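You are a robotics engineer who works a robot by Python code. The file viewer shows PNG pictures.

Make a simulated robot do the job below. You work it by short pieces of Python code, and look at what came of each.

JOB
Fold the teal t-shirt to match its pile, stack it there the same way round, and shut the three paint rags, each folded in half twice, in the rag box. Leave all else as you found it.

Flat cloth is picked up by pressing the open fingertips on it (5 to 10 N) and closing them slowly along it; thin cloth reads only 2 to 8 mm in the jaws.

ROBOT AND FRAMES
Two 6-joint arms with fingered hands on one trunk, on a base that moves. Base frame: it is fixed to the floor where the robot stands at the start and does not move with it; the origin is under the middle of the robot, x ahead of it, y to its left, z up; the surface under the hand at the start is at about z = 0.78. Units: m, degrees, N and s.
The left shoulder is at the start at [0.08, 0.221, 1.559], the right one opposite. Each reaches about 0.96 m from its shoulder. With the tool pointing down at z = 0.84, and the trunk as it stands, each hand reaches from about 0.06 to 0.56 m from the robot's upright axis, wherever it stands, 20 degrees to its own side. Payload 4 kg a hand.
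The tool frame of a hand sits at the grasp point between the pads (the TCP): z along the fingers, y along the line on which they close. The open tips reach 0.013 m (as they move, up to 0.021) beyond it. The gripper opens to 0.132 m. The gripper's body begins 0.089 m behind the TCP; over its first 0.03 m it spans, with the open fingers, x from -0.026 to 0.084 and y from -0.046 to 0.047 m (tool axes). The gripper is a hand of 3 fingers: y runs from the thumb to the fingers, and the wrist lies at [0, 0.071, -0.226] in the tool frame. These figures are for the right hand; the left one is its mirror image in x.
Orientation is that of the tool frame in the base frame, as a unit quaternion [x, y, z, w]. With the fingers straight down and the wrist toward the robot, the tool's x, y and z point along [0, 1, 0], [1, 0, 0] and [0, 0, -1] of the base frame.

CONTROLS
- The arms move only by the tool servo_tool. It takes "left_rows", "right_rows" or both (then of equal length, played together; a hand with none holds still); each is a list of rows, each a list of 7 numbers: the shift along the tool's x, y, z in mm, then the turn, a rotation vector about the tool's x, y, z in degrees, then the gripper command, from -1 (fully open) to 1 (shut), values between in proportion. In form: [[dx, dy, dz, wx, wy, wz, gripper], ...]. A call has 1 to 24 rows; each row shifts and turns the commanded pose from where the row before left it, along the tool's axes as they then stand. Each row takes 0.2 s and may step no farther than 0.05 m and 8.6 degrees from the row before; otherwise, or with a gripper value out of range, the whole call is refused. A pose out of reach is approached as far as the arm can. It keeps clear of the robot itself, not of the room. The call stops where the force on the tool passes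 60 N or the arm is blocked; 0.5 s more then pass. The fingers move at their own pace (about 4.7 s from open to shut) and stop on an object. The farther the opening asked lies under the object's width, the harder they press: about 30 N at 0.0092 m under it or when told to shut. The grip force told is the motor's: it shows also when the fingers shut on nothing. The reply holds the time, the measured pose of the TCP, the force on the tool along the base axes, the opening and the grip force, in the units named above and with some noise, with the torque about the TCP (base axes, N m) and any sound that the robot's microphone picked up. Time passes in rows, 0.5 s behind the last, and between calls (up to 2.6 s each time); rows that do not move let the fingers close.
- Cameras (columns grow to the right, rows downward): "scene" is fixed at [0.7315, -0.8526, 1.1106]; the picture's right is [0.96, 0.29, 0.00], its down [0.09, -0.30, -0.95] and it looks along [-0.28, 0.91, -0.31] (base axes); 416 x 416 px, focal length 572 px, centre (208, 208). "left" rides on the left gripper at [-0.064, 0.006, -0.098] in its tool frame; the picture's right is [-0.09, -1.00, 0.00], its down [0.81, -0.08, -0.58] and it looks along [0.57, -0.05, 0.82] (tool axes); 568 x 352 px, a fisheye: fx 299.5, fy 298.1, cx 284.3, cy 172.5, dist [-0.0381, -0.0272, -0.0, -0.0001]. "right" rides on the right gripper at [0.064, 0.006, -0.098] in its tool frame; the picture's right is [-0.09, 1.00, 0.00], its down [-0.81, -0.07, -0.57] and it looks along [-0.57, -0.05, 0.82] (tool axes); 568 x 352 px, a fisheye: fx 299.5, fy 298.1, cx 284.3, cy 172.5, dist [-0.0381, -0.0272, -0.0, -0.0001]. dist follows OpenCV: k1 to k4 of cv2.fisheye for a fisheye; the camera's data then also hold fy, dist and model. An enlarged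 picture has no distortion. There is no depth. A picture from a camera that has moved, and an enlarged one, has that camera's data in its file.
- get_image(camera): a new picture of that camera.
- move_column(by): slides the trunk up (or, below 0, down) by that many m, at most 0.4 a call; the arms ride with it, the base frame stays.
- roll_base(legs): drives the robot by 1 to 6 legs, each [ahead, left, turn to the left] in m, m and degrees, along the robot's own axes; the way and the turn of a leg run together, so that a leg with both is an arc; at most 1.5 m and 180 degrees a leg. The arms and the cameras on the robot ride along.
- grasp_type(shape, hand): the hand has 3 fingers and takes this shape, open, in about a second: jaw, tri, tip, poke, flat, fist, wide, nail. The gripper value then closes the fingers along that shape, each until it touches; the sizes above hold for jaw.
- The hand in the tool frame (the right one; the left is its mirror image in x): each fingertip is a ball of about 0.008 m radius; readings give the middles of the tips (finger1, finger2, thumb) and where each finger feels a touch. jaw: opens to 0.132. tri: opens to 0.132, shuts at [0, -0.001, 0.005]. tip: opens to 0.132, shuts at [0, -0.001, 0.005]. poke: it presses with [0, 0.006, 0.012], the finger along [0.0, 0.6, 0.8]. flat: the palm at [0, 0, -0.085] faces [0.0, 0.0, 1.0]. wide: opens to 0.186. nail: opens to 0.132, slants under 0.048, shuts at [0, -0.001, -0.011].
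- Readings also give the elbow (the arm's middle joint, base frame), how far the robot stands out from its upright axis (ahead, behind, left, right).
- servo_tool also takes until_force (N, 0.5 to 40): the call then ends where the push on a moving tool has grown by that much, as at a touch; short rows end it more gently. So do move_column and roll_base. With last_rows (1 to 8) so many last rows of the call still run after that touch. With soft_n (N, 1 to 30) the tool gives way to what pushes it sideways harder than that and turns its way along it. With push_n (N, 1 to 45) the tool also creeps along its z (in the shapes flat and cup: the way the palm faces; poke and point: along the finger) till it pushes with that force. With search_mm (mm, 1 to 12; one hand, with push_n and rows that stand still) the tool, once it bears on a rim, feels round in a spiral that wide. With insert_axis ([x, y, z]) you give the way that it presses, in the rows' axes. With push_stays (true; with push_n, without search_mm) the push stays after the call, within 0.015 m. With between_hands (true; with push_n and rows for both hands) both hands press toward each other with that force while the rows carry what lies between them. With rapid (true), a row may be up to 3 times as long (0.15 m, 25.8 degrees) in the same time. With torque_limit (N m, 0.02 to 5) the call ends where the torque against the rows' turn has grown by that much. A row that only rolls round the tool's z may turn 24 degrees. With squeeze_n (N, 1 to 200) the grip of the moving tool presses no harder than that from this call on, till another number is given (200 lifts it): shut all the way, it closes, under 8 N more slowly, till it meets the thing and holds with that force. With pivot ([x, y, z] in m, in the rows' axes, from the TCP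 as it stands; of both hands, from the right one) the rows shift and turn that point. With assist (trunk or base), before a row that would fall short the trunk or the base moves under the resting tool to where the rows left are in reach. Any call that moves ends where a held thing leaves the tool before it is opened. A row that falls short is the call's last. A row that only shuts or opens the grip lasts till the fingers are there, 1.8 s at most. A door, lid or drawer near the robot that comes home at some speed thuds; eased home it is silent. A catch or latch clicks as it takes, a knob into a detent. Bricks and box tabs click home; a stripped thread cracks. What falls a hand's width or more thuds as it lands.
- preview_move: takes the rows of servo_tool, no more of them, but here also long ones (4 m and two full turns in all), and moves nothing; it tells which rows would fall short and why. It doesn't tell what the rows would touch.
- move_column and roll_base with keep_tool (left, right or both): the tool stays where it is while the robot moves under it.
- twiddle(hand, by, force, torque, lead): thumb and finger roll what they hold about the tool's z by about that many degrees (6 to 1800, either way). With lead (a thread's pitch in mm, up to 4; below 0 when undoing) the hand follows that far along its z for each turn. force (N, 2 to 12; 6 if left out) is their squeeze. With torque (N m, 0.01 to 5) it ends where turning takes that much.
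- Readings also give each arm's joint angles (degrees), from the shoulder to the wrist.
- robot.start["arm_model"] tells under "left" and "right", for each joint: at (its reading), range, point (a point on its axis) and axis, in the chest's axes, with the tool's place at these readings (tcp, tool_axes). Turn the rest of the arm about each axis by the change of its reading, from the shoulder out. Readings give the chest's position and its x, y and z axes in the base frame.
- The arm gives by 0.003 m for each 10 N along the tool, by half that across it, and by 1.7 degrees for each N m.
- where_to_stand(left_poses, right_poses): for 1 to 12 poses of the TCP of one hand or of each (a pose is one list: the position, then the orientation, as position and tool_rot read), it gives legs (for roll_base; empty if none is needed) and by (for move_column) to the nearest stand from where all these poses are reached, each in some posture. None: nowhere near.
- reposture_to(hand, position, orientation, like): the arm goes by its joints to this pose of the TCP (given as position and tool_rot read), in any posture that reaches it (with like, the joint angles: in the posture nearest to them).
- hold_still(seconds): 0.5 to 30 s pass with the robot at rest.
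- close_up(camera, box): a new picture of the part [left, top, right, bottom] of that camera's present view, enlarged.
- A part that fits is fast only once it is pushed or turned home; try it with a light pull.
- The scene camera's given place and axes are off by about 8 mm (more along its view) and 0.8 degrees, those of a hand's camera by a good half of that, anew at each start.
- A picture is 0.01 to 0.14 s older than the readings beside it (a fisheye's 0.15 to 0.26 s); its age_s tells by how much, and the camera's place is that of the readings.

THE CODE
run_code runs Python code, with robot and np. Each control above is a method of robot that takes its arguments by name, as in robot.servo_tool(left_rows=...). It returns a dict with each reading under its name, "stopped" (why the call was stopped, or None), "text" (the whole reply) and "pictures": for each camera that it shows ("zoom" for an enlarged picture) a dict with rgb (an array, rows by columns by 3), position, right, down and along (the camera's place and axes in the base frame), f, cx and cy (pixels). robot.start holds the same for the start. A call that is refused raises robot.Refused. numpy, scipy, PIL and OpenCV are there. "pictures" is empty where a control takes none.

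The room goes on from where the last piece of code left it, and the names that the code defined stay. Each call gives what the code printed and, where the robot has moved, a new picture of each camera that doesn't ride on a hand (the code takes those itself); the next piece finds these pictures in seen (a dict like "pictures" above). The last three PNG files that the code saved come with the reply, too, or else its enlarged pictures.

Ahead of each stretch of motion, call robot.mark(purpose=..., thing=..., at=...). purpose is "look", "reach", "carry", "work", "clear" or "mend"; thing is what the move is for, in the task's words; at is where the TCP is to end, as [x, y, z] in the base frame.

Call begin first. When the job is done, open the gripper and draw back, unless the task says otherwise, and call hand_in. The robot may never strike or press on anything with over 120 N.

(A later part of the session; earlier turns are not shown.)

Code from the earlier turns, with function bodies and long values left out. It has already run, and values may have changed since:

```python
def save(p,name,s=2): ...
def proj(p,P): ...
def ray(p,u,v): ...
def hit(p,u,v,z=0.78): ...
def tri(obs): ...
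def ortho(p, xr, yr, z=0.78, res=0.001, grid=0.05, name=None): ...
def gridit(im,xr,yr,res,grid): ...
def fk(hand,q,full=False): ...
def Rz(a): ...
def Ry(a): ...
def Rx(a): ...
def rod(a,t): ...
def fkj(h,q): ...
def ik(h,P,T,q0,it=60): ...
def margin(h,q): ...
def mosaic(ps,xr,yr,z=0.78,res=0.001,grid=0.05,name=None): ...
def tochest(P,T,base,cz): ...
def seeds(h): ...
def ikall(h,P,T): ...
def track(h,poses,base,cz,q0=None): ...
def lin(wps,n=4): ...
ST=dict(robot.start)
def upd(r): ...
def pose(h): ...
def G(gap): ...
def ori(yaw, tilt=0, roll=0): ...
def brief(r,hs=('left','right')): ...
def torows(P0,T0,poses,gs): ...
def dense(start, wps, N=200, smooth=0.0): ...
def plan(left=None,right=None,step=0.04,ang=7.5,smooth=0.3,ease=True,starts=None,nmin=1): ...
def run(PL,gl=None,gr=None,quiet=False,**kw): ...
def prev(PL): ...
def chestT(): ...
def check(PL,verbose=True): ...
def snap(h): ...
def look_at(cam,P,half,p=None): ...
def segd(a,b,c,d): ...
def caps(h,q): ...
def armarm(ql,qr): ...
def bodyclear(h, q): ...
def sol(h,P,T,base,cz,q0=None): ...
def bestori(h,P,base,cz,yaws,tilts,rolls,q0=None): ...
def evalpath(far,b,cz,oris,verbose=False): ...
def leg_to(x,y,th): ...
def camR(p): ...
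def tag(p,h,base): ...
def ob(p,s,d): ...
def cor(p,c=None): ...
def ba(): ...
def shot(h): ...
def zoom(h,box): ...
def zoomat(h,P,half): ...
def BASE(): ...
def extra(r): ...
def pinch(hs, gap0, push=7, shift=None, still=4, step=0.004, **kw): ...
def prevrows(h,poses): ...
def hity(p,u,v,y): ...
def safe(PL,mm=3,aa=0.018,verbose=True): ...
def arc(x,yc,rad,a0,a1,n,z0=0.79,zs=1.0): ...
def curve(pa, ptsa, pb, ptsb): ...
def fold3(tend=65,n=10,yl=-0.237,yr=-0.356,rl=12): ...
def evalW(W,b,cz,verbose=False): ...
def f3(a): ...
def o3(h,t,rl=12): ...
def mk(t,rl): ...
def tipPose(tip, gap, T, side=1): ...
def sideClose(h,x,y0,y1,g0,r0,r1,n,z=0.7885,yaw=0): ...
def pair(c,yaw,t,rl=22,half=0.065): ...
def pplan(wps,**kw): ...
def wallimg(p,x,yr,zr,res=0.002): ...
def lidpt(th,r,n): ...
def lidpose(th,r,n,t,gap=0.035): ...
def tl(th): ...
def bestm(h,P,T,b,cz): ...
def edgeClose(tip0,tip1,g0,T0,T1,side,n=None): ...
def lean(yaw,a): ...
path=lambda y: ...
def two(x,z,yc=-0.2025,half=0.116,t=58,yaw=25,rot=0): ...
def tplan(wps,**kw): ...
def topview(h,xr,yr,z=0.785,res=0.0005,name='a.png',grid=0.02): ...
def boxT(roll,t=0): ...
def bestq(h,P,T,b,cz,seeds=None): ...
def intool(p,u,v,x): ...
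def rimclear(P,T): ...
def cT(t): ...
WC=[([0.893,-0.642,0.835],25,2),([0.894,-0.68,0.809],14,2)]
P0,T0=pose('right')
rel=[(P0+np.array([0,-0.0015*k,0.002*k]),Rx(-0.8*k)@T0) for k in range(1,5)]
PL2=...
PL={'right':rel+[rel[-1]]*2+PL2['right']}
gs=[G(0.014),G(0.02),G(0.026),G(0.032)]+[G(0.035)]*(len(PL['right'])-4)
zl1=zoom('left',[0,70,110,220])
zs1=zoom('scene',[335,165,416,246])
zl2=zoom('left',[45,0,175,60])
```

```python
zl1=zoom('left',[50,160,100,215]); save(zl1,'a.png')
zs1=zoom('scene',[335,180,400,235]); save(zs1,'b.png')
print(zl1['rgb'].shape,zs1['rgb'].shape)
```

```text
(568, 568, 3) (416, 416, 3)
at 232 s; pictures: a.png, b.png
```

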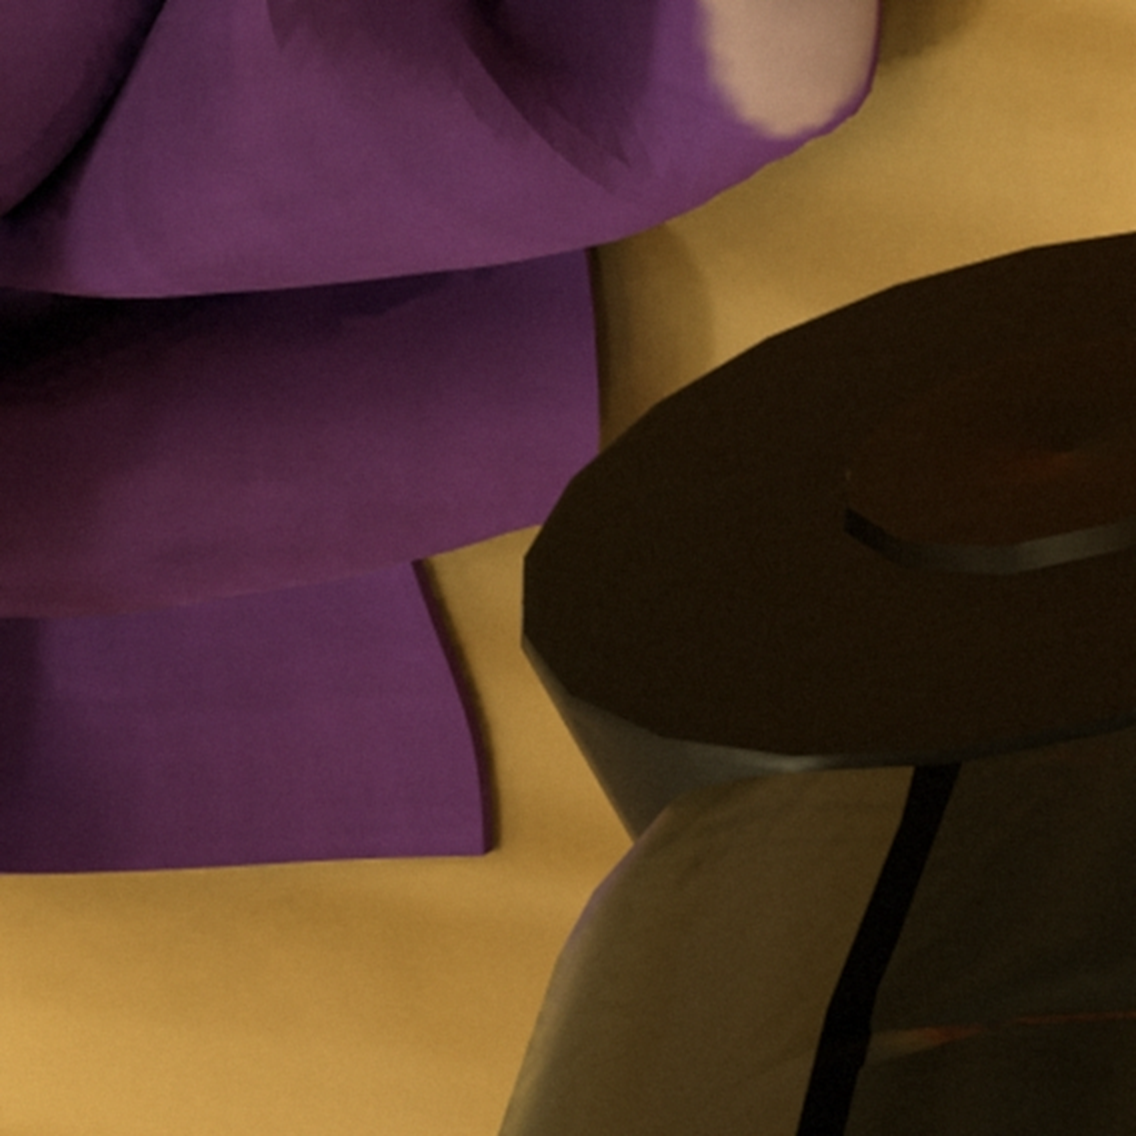

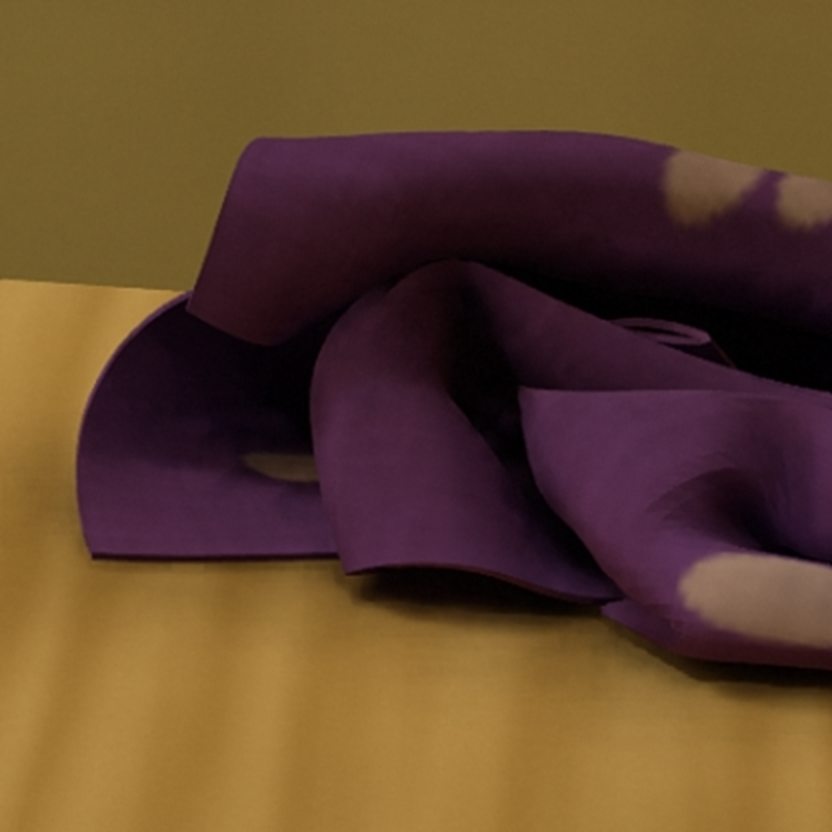

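```python
print('A',tri([(zs1,46,277),(zl1,243.5,426.5)]),hit(zl1,243.5,426.5,0.783))
print('B',tri([(zs1,173,286.5),(zl1,300,256)]))
zw=zoom('left',[0,70,110,220])
print('K',tri([(zs1,95,156),(zw,755/2,905/2)]))
print('roll top',tri([(zs1,128,69),(zw,640/2,908/2)]))
print('B edge far',tri([(zs1,300,301),(zl1,293,122)]))
print('B side edge'); _=curve(zs1,[(165,255),(157,215),(160,180),(180,152)],zl1,[(300,256),(205,280),(100,302),(0,308)])
print('A edge'); _=curve(zs1,[(41,250),(40,215),(52,185),(75,158)],zw,[(451,451),(380,453),(320,455),(295,445),(285,432)])
print('spot',tri([(zs1,342,292),(zw,988/2,697/2)]))
```

```text
A (array([0.6723, 0.1279, 0.7792]), [0.0006241919995137302, 0.0006241919995136263]) [0.6738 0.1257 0.783 ]
B (array([0.7073, 0.1193, 0.782 ]), [0.0002851605253318112, 0.0002851605253318562])
K (array([0.6824, 0.1427, 0.8108]), [0.0008558762927169656, 0.0008558762927170318])
roll top (array([0.6897, 0.1494, 0.8341]), [0.0003589182381449845, 0.00035891823814503327])
B edge far (array([0.7366, 0.1189, 0.7832]), [0.004113893606080895, 0.004113893606080925])
B side edge
[0.7042 0.1269 0.7884] 0.0
[0.7009 0.1361 0.7967] 0.0001
[0.7009 0.1419 0.8049] 0.0001
[0.7058 0.1358 0.8152] 0.0
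A edge
[0.6705 0.1393 0.7827] 0.0002
[0.6686 0.1547 0.7879] 0.0002
[0.6708 0.1596 0.7957] 0.0001
[0.6774 0.1505 0.8068] 0.0002
spot (array([0.7496, 0.1004, 0.7913]), [0.0009095293055725867, 0.000909529305572356])
at 232 s; pictures: 494_zoom.png
```

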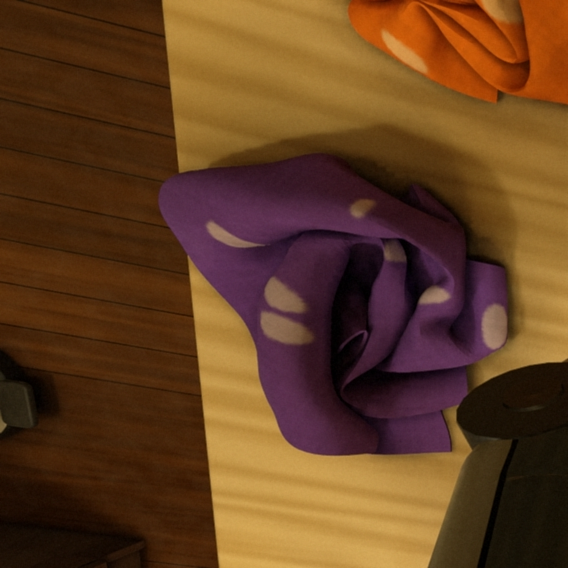

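```python
def gT(t,rl,yw=0): return Rz(yw)@Rx(rl)@ori(90,t)
for b in [(0.197,-0.218),(0.197,-0.15),(0.16,-0.218)]:
    for t in (45,55,65):
        P,T=tipPose([0.688,0.132,0.7895],0.032,gT(t,11),side=-1)
        print(b,t,P.round(3),[(m,[int(a) for a in q]) for m,q in bestq('left',P,T,(b[0]+0.004,b[1],0.5),1.45)],bestm('left',P,T,(b[0]+0.004,b[1],0.5),1.45))
```

```text
(0.197, -0.218) 45 [0.685 0.155 0.797] [(39, [37, -8, 0, 86, 50, -76, 20])] 39
(0.197, -0.218) 55 [0.685 0.155 0.796] [(41, [41, -9, 0, 81, 59, -74, 5])] 41
(0.197, -0.218) 65 [0.684 0.155 0.796] [(40, [44, -8, 0, 74, 67, -75, -11])] 40
(0.197, -0.15) 45 [0.685 0.155 0.797] [(48, [25, -13, 0, 91, 50, -67, 27])] 33
(0.197, -0.15) 55 [0.685 0.155 0.796] [(51, [29, -14, 0, 86, 60, -64, 10]), (2, [29, -14, 0, 87, -120, 64, -170])] 30
(0.197, -0.15) 65 [0.684 0.155 0.796] [(50, [33, -14, 0, 80, 71, -65, -8])] 32
(0.16, -0.218) 45 [0.685 0.155 0.797] [(42, [33, -3, 0, 81, 50, -73, 22])] 42
(0.16, -0.218) 55 [0.685 0.155 0.796] [(44, [36, -4, 0, 77, 59, -71, 7])] 44
(0.16, -0.218) 65 [0.684 0.155 0.796] [(44, [40, -3, 0, 70, 69, -71, -10])] 44
at 232 s; pictures: none, as the robot has not moved
```

```python
robot.mark(purpose='reach',thing='purple paint rag',at=[0.645,0.153,0.825])
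r=upd(robot.roll_base(legs=[leg_to(0.197,-0.218,0.5)])); brief(r); extra(r); print(ST['robot x, y, heading'],ST['chest position'])
TA=gT(60,11)
PG,_=tipPose([0.688,0.132,0.7895],0.032,TA,side=-1)
pre=PG-0.05*TA[:,2]+np.array([0,0,0.004])
PL,_=plan(left=[(np.array([0.66,0.14,0.89]),gT(48,7)),(pre,TA)],step=0.03)
if safe(PL):
    r=run(PL,gl=G(0.032))
    pl=shot('left'); save(pl,'a.png'); zl=zoomat('left',[0.685,0.145,0.79],70); save(zl,'b.png'); zs=zoom('scene',[300,165,400,245]); save(zs,'c.png')
```

```text
t=233.7 stopped=None
  left p=[0.7416, 0.0838, 0.9702] F=[0.9, 0.1, -0.1] gap=0.0394 gf=0.1 q=[22.1, 4.4, 0.0, 108.2, 47.7, -98.2, 83.3]
  right p=[0.7994, -0.4563, 0.9607] F=[0.6, -1.4, 0.3] gap=0.0342 gf=0.2 q=[11.1, 15.4, 0.0, 94.4, 43.2, -101.5, 83.8]
  >> ['stops so far: 1']
[0.1985, -0.2261, 0.1] [0.2, -0.2194, 1.4507]
left rows 8 min margin 18 bad [] end q [ 49. -15.   0.  89.  61. -81.  -2.]
arm-arm min 0.317 at 6
t=235.8 stopped=None
  left p=[0.6414, 0.1491, 0.8247] F=[1.7, 0.1, 0.5] gap=0.0312 gf=0.1 q=[49.3, -15.1, 0.0, 89.4, 61.1, -81.6, -2.2]
at 236 s; pictures: scene, a.png, b.png, c.png
```

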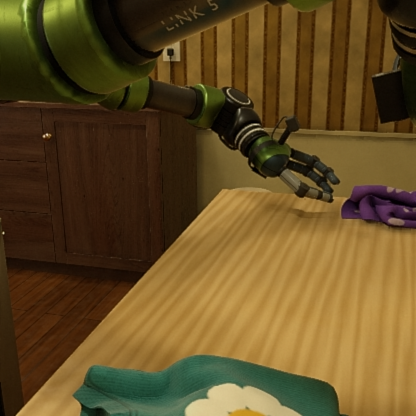

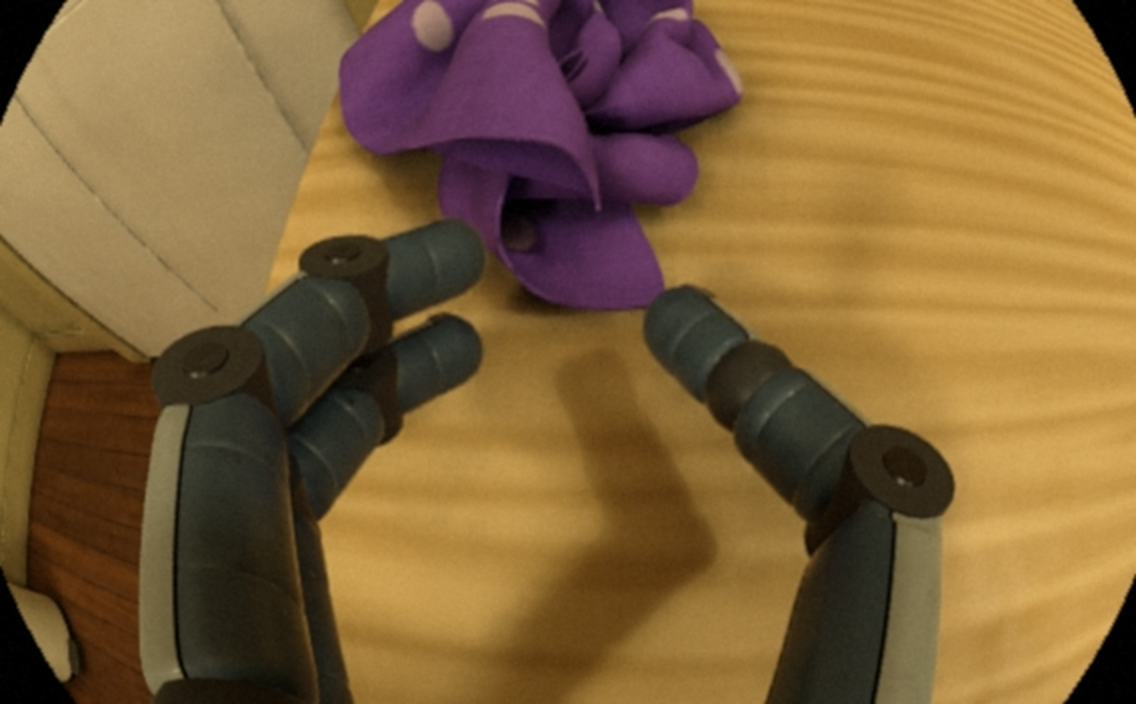

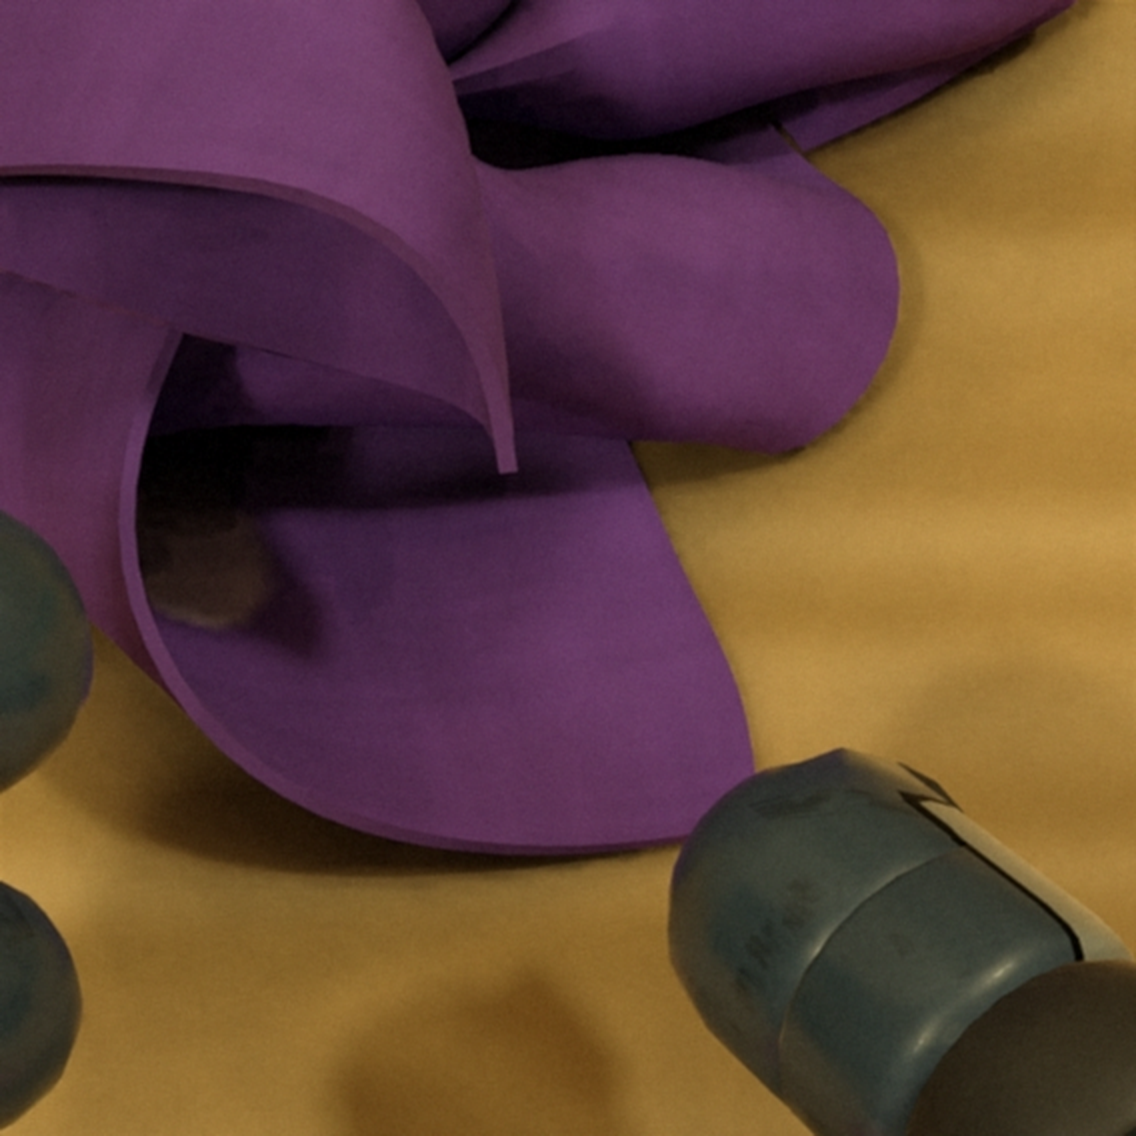

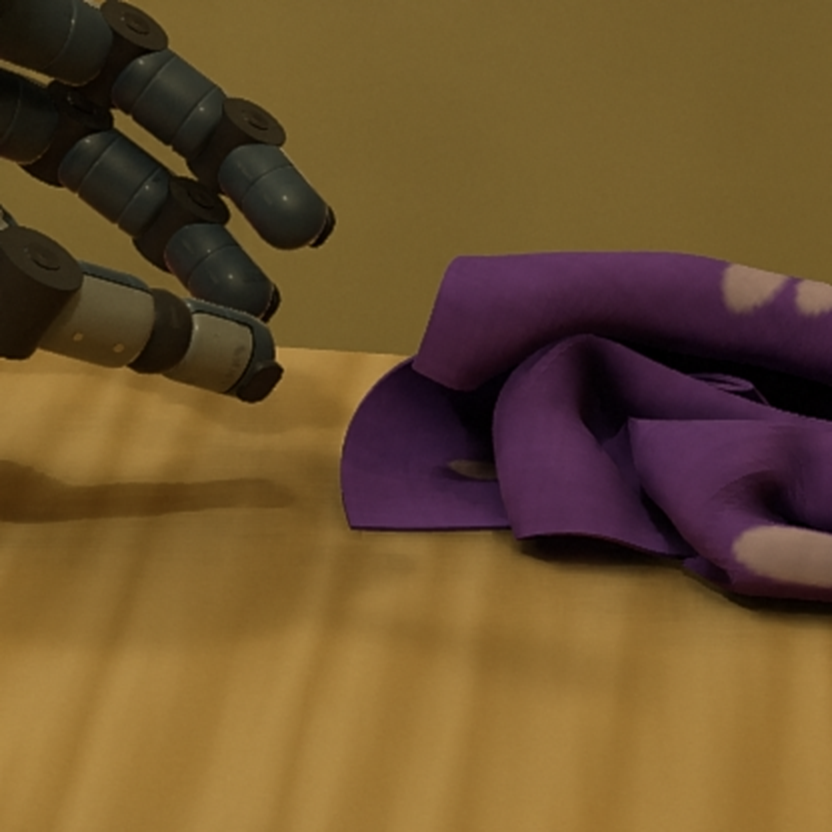

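```python
print('K',tri([(zs,415/2,368/2),(zl,508/2,472/2)]))
print('arch'); _=curve(zl,[(250,190),(230,145),(190,112),(140,92),(70,85),(2,84)],zs,[(207.5,184),(215,160),(222,137),(228,129),(240,128)])
print('K low edge'); _=curve(zs,[(215,189),(226,194),(236,194),(250,185),(268,175)],zl,[(254,236),(243,207),(200,193),(150,180),(92,167),(0,137)])
print('C'); _=curve(zl,[(300,425),(200,418),(140,393),(92,350),(66,290),(70,220),(90,170)],zs,[(175,263),(171,240),(172,220),(180,200),(193,186),(206,178)])
print('A right edge',[hit(zl,u/2,v/2,0.782).round(4) for u,v in [(754,770),(730,660),(630,442)]])
print('A front',[hit(zl,u/2,v/2,0.782).round(4) for u,v in [(690,838),(560,850)]])
print(ST['left_fingertips'])
save(zoom('left',[190,50,330,170]),'a.png')
```

```text
K (array([0.6828, 0.1466, 0.8093]), [0.00010690790303875293, 0.00010690790303880697])
arch
[0.6844 0.1466 0.8165] 0.0001
[0.6859 0.1487 0.823 ] 0.0
[0.687  0.1531 0.8278] 0.0001
[0.6885 0.159  0.8296] 0.0001
[0.6913 0.1681 0.8286] 0.0
[0.6936 0.1774 0.8267] 0.0003
K low edge
[0.6861 0.1473 0.8071] 0.0001
[0.6907 0.1485 0.8049] 0.0
[0.6946 0.154  0.8035] 0.0001
[0.6997 0.169  0.8035] 0.0001
[0.7063 0.1847 0.8038] 0.0001
C
[0.671  0.1412 0.7779] 0.0
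[0.6685 0.1557 0.7853] 0.0
[0.6694 0.1638 0.7912] 0.0
[0.6729 0.1699 0.7974] 0.0001
[0.6793 0.1731 0.8029] 0.0001
[0.6834 0.1709 0.8072] 0.0036
[0.6855 0.1667 0.8107] 0.0063
A right edge [array([0.6756, 0.1296, 0.782 ]), array([0.6854, 0.1313, 0.782 ]), array([0.7065, 0.139 , 0.782 ])]
A front [array([0.6698, 0.1344, 0.782 ]), array([0.6689, 0.144 , 0.782 ])]
[[-0.012, 0.0236, 0.0051], [0.0108, 0.0242, 0.0061], [-0.0001, -0.0253, 0.0038]]
at 236 s; pictures: a.png
```

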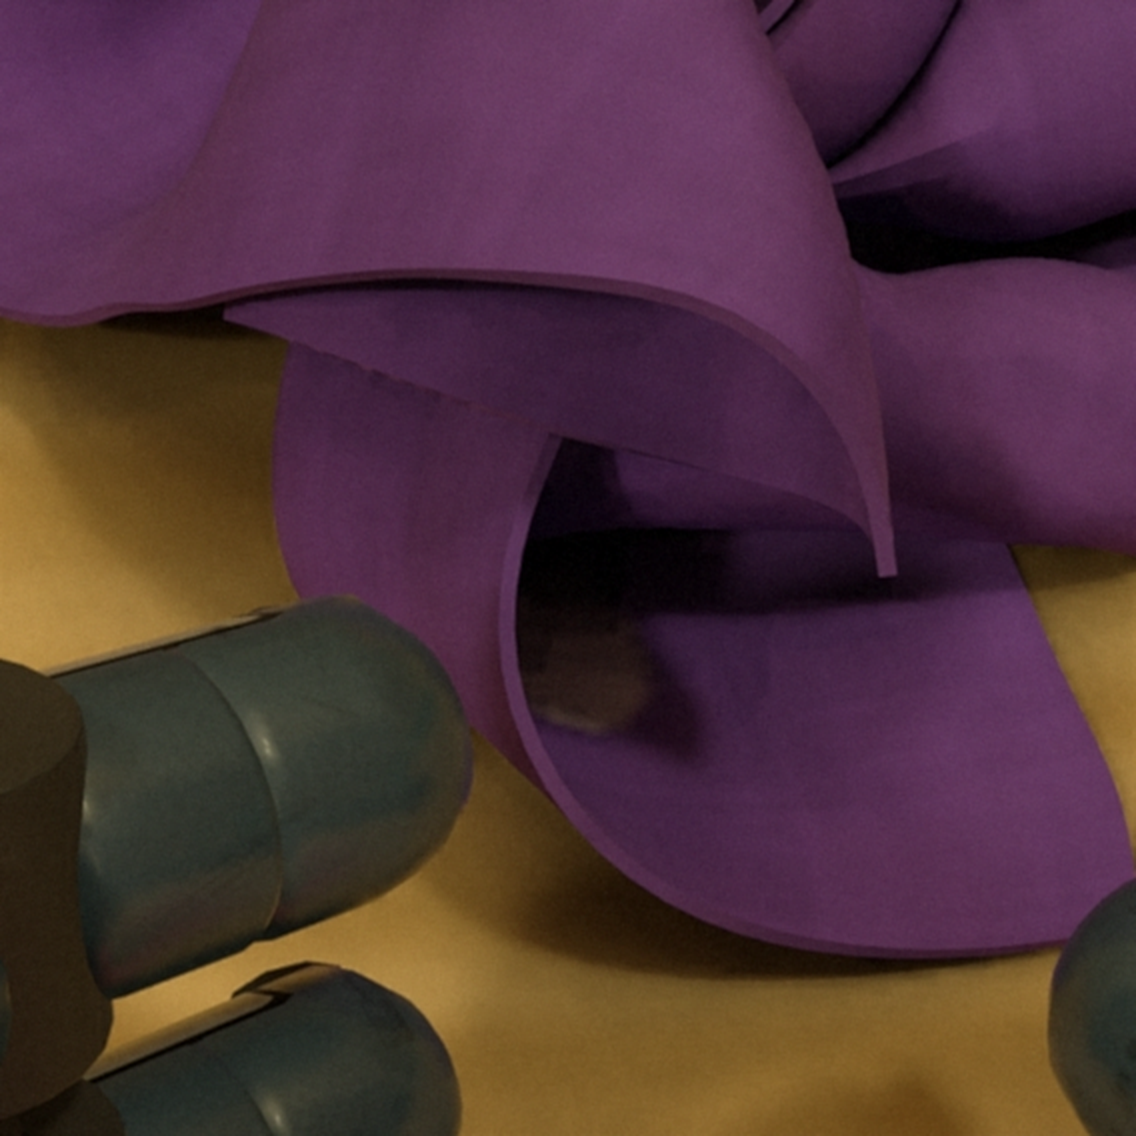

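```python
TK=ori(90,73); gK=0.018
PK,_=tipPose([0.6965,0.160,0.808],gK,TK,side=1)
PL,_=plan(left=[(PK-0.036*TK[:,2],TK),(PK,TK)],step=0.008,ang=5,smooth=0.15)
N=len(PL['left']); gs=[G(max(gK,0.032-0.005*(i+1))) for i in range(N)]
print(PK,N)
if safe(PL):
    robot.mark(purpose='reach',thing='purple paint rag',at=[float(a) for a in PK])
    r=run(PL,gl=gs); print(ST['left_fingertips'])
    zl=zoomat('left',[0.69,0.15,0.81],70); save(zl,'b.png'); zs=zoom('scene',[320,175,400,235]); save(zs,'c.png')
```

```text
[0.6927 0.143  0.8092] 9
left rows 9 min margin 28 bad [] end q [ 46.  -4.   0.  65.  80. -82. -17.]
arm-arm min 0.318 at 0
t=238.1 stopped=None
  left p=[0.6929, 0.1428, 0.8089] F=[1.4, -0.5, 0.3] gap=0.0177 gf=0.1 q=[46.9, -4.1, 0.0, 65.1, 79.4, -82.5, -17.1]
[[-0.0116, 0.0166, 0.0051], [0.012, 0.0166, 0.0055], [-0.0002, -0.0179, 0.0037]]
at 238 s; pictures: scene, b.png, c.png
```

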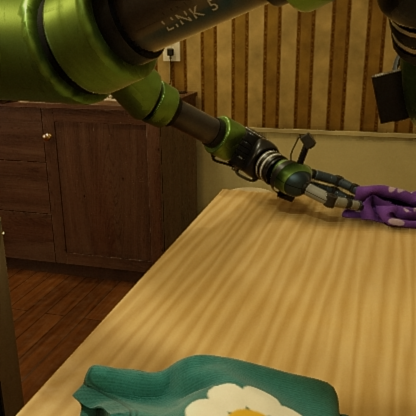

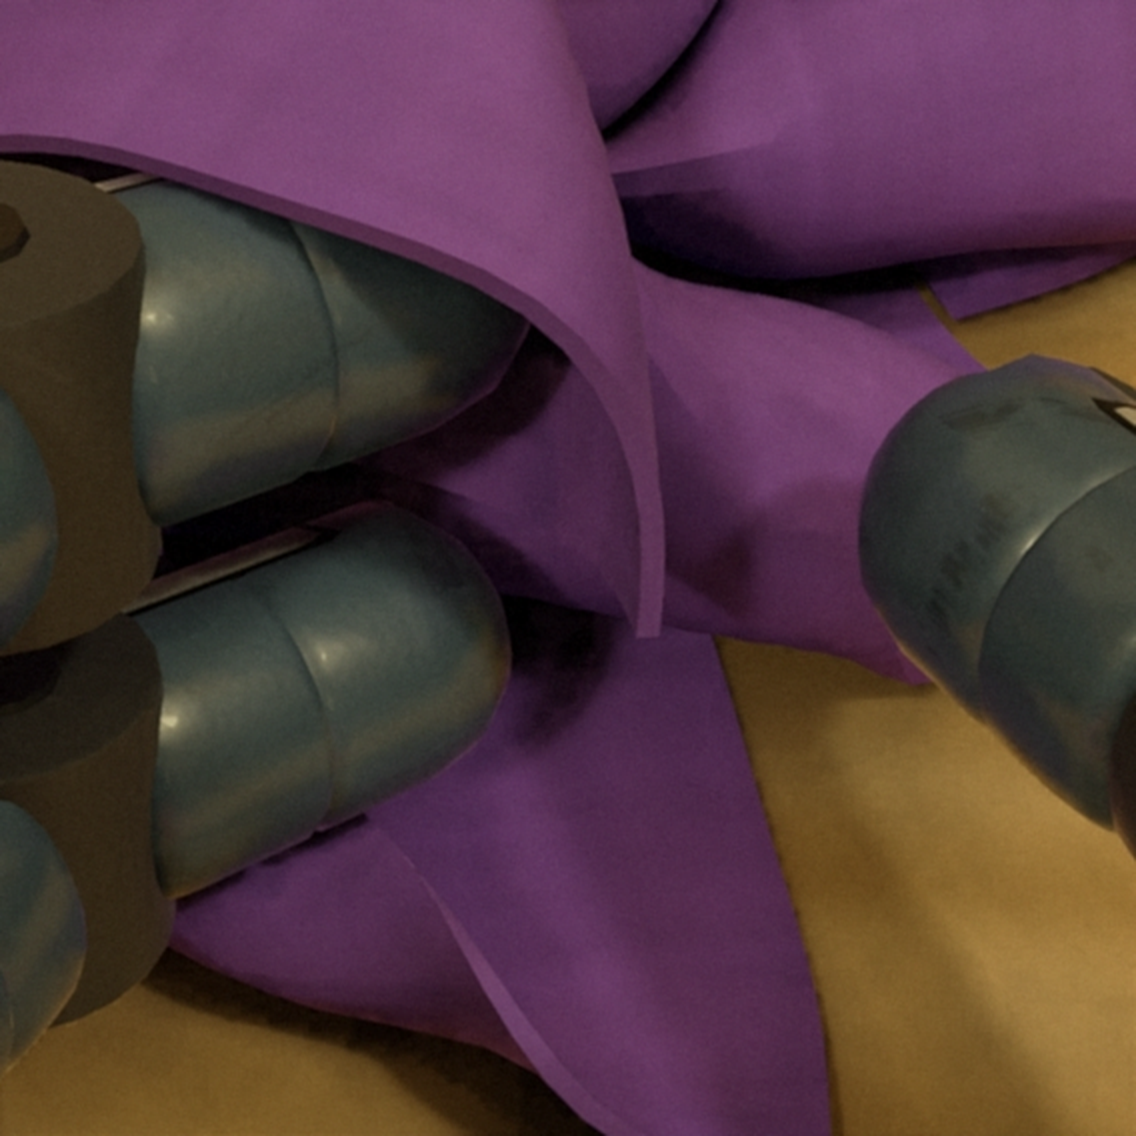

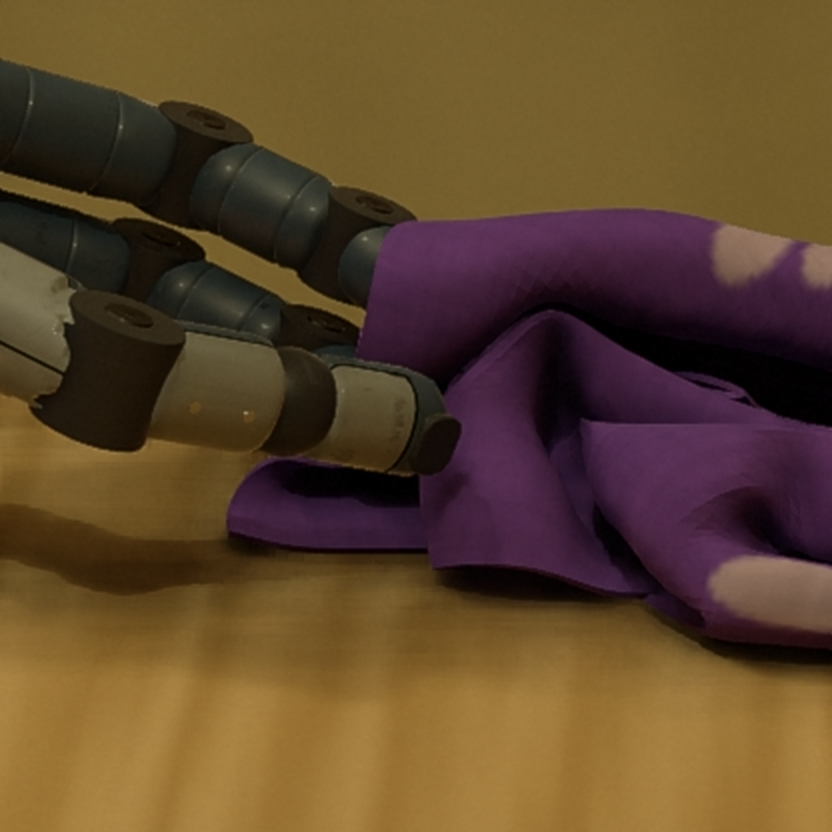

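```python
P0,T0=pose('left')
PLc={'left':[(P0+np.array([0,0.001*k,0]),T0) for k in (1,2,3)]+[(P0+np.array([0,0.003,0]),T0)]*3}
robot.mark(purpose='reach',thing='purple paint rag',at=[float(a) for a in P0])
r=run(PLc,gl=[G(0.012),G(0.006),G(0.001),1,1,1]); print(ST['left_fingertips'])
PL,_=plan(left=[(np.array([0.675,0.135,0.85]),ori(90,62))],step=0.012,ang=4)
robot.mark(purpose='carry',thing='purple paint rag',at=[0.675,0.135,0.85])
r=run(PL)
save(shot('left'),'a.png'); zs=zoom('scene',[300,140,416,245]); save(zs,'c.png')
```

```text
t=240.3 stopped=None
  left p=[0.6929, 0.1458, 0.8095] F=[1.5, -0.2, 0.0] gap=0.0 gf=29.8 q=[47.3, -3.8, 0.0, 65.0, 79.2, -82.9, -17.0]
[[-0.0117, 0.0069, 0.0059], [0.0119, -0.0013, 0.0028], [0.0003, -0.0008, 0.0018]]
t=241.8 stopped=None
  left p=[0.6745, 0.1347, 0.85] F=[2.0, -0.4, 0.7] gap=0.0 gf=30.3 q=[46.1, -11.5, 0.0, 87.4, 69.7, -85.0, 5.6]
at 242 s; pictures: scene, a.png, c.png
```

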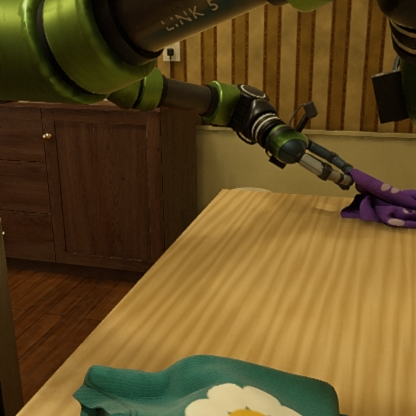

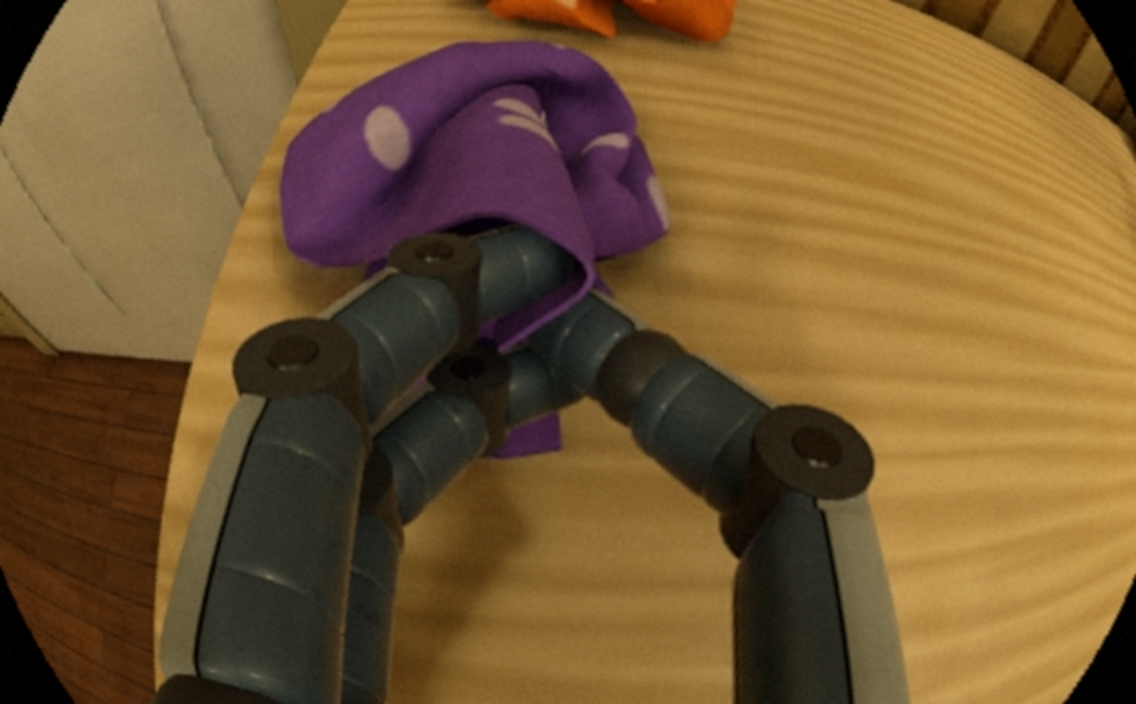

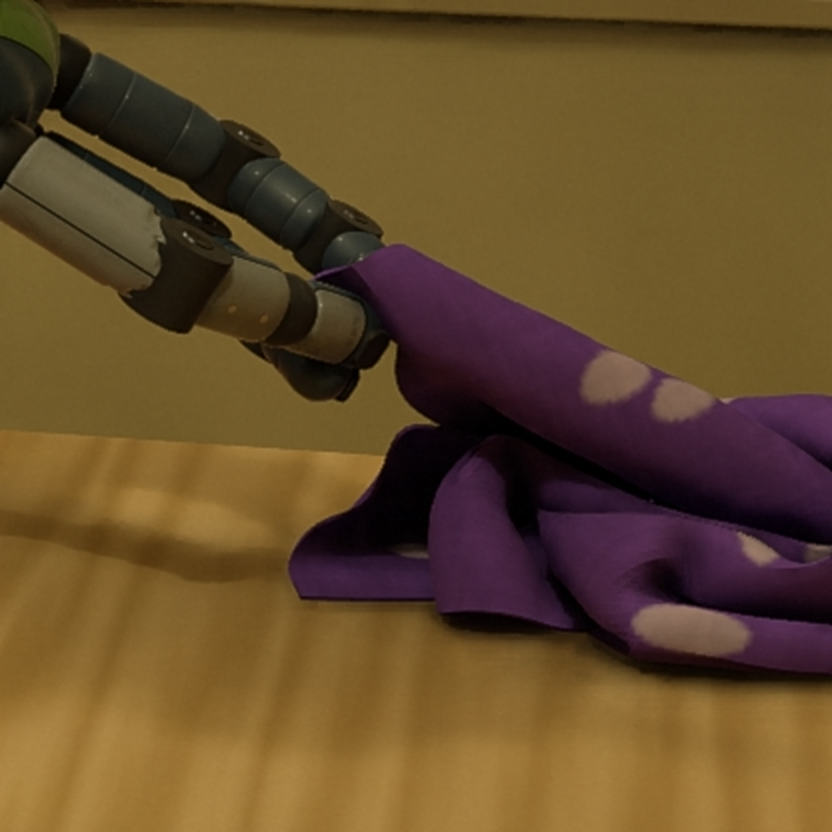

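```python
TR=Rz(20)@ori(-90,56)
PL,_=plan(left=[(np.array([0.70,0.10,1.0]),ori(80,50)),(np.array([0.72,0.03,1.10]),ori(58,52)),(np.array([0.725,-0.05,1.11]),ori(40,57))],
          right=[(np.array([0.76,-0.38,0.96]),Rz(6)@ori(-90,28)),(np.array([0.70,-0.28,0.93]),Rz(14)@ori(-90,45)),(np.array([0.665,-0.205,0.89]),TR)],step=0.022,ang=6)
if safe(PL):
    robot.mark(purpose='carry',thing='purple paint rag',at=[0.725,-0.05,1.11])
    r=run(PL,gr=G(0.035))
    save(shot('left'),'a.png'); save(shot('right'),'b.png'); zs=zoom('scene',[200,10,416,300]); save(zs,'c.png')
```

```text
left rows 18 min margin 7 bad [] end q [  -1.   -4.    0.  136.   25. -106.   41.]
right rows 18 min margin 14 bad [] end q [-24. -18.   0. 103.  58. -45.  44.]
arm-arm min 0.178 at 17
t=246.1 stopped=None
  left p=[0.726, -0.0499, 1.1094] F=[1.5, -0.2, 0.2] gap=0.0 gf=30.3 q=[-1.1, -3.9, 0.0, 136.8, 25.2, -106.8, 41.3]
  right p=[0.665, -0.2052, 0.89] F=[0.9, -3.0, 1.6] gap=0.0342 gf=0.1 q=[-24.2, -18.2, 0.0, 103.4, 58.2, -44.2, 44.1]
at 247 s; pictures: scene, a.png, b.png, c.png
```

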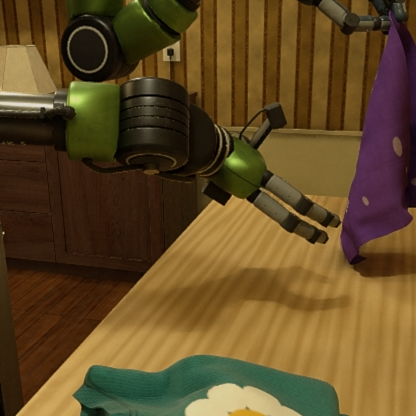

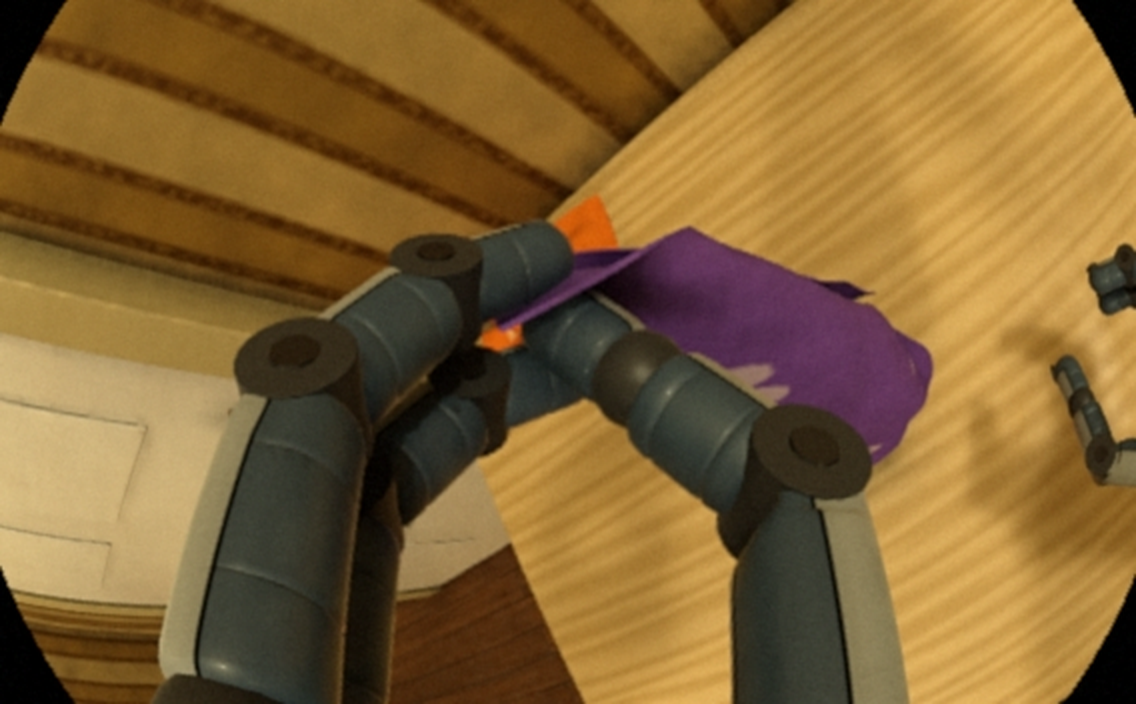

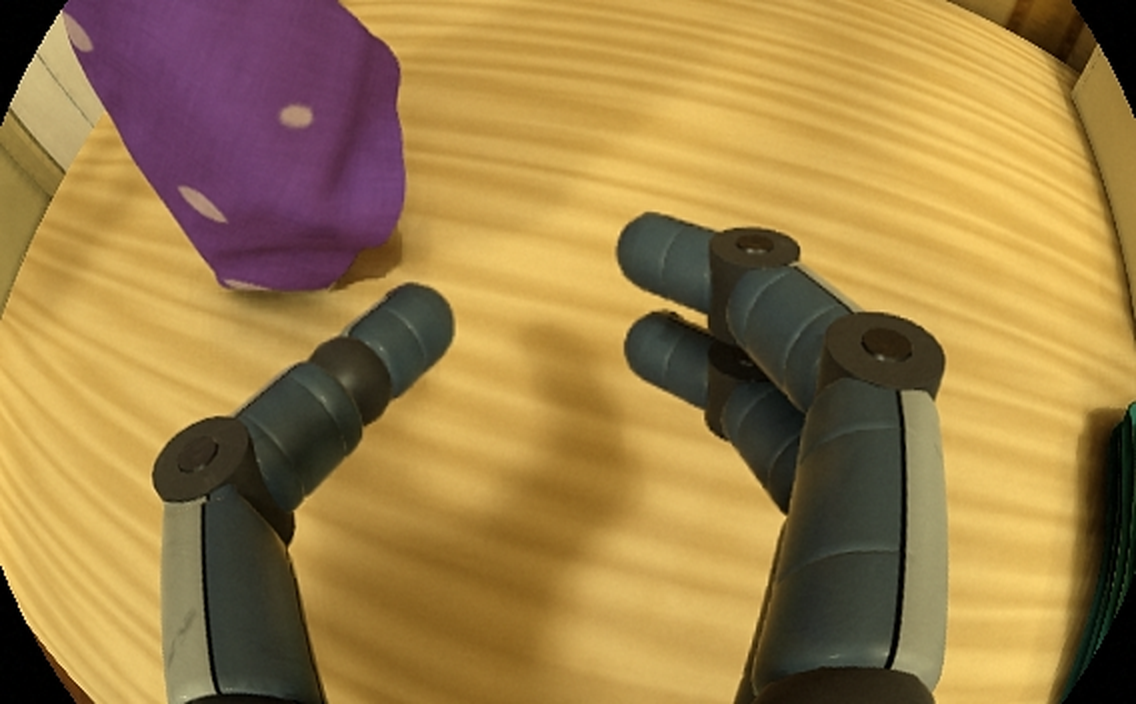

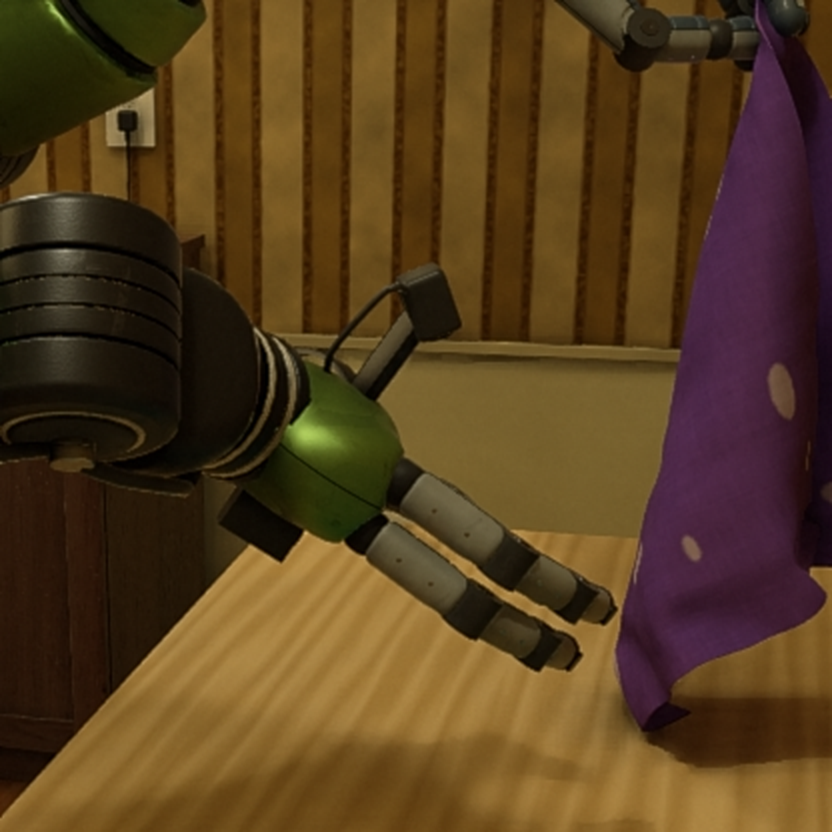

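```python
zl=zoom('left',[300,80,480,250]); save(zl,'a.png'); zr=zoom('right',[100,0,260,150]); save(zr,'b.png'); zs=zoom('scene',[326,150,416,280]); save(zs,'c.png')
```

```text
at 248 s; pictures: a.png, b.png, c.png
```

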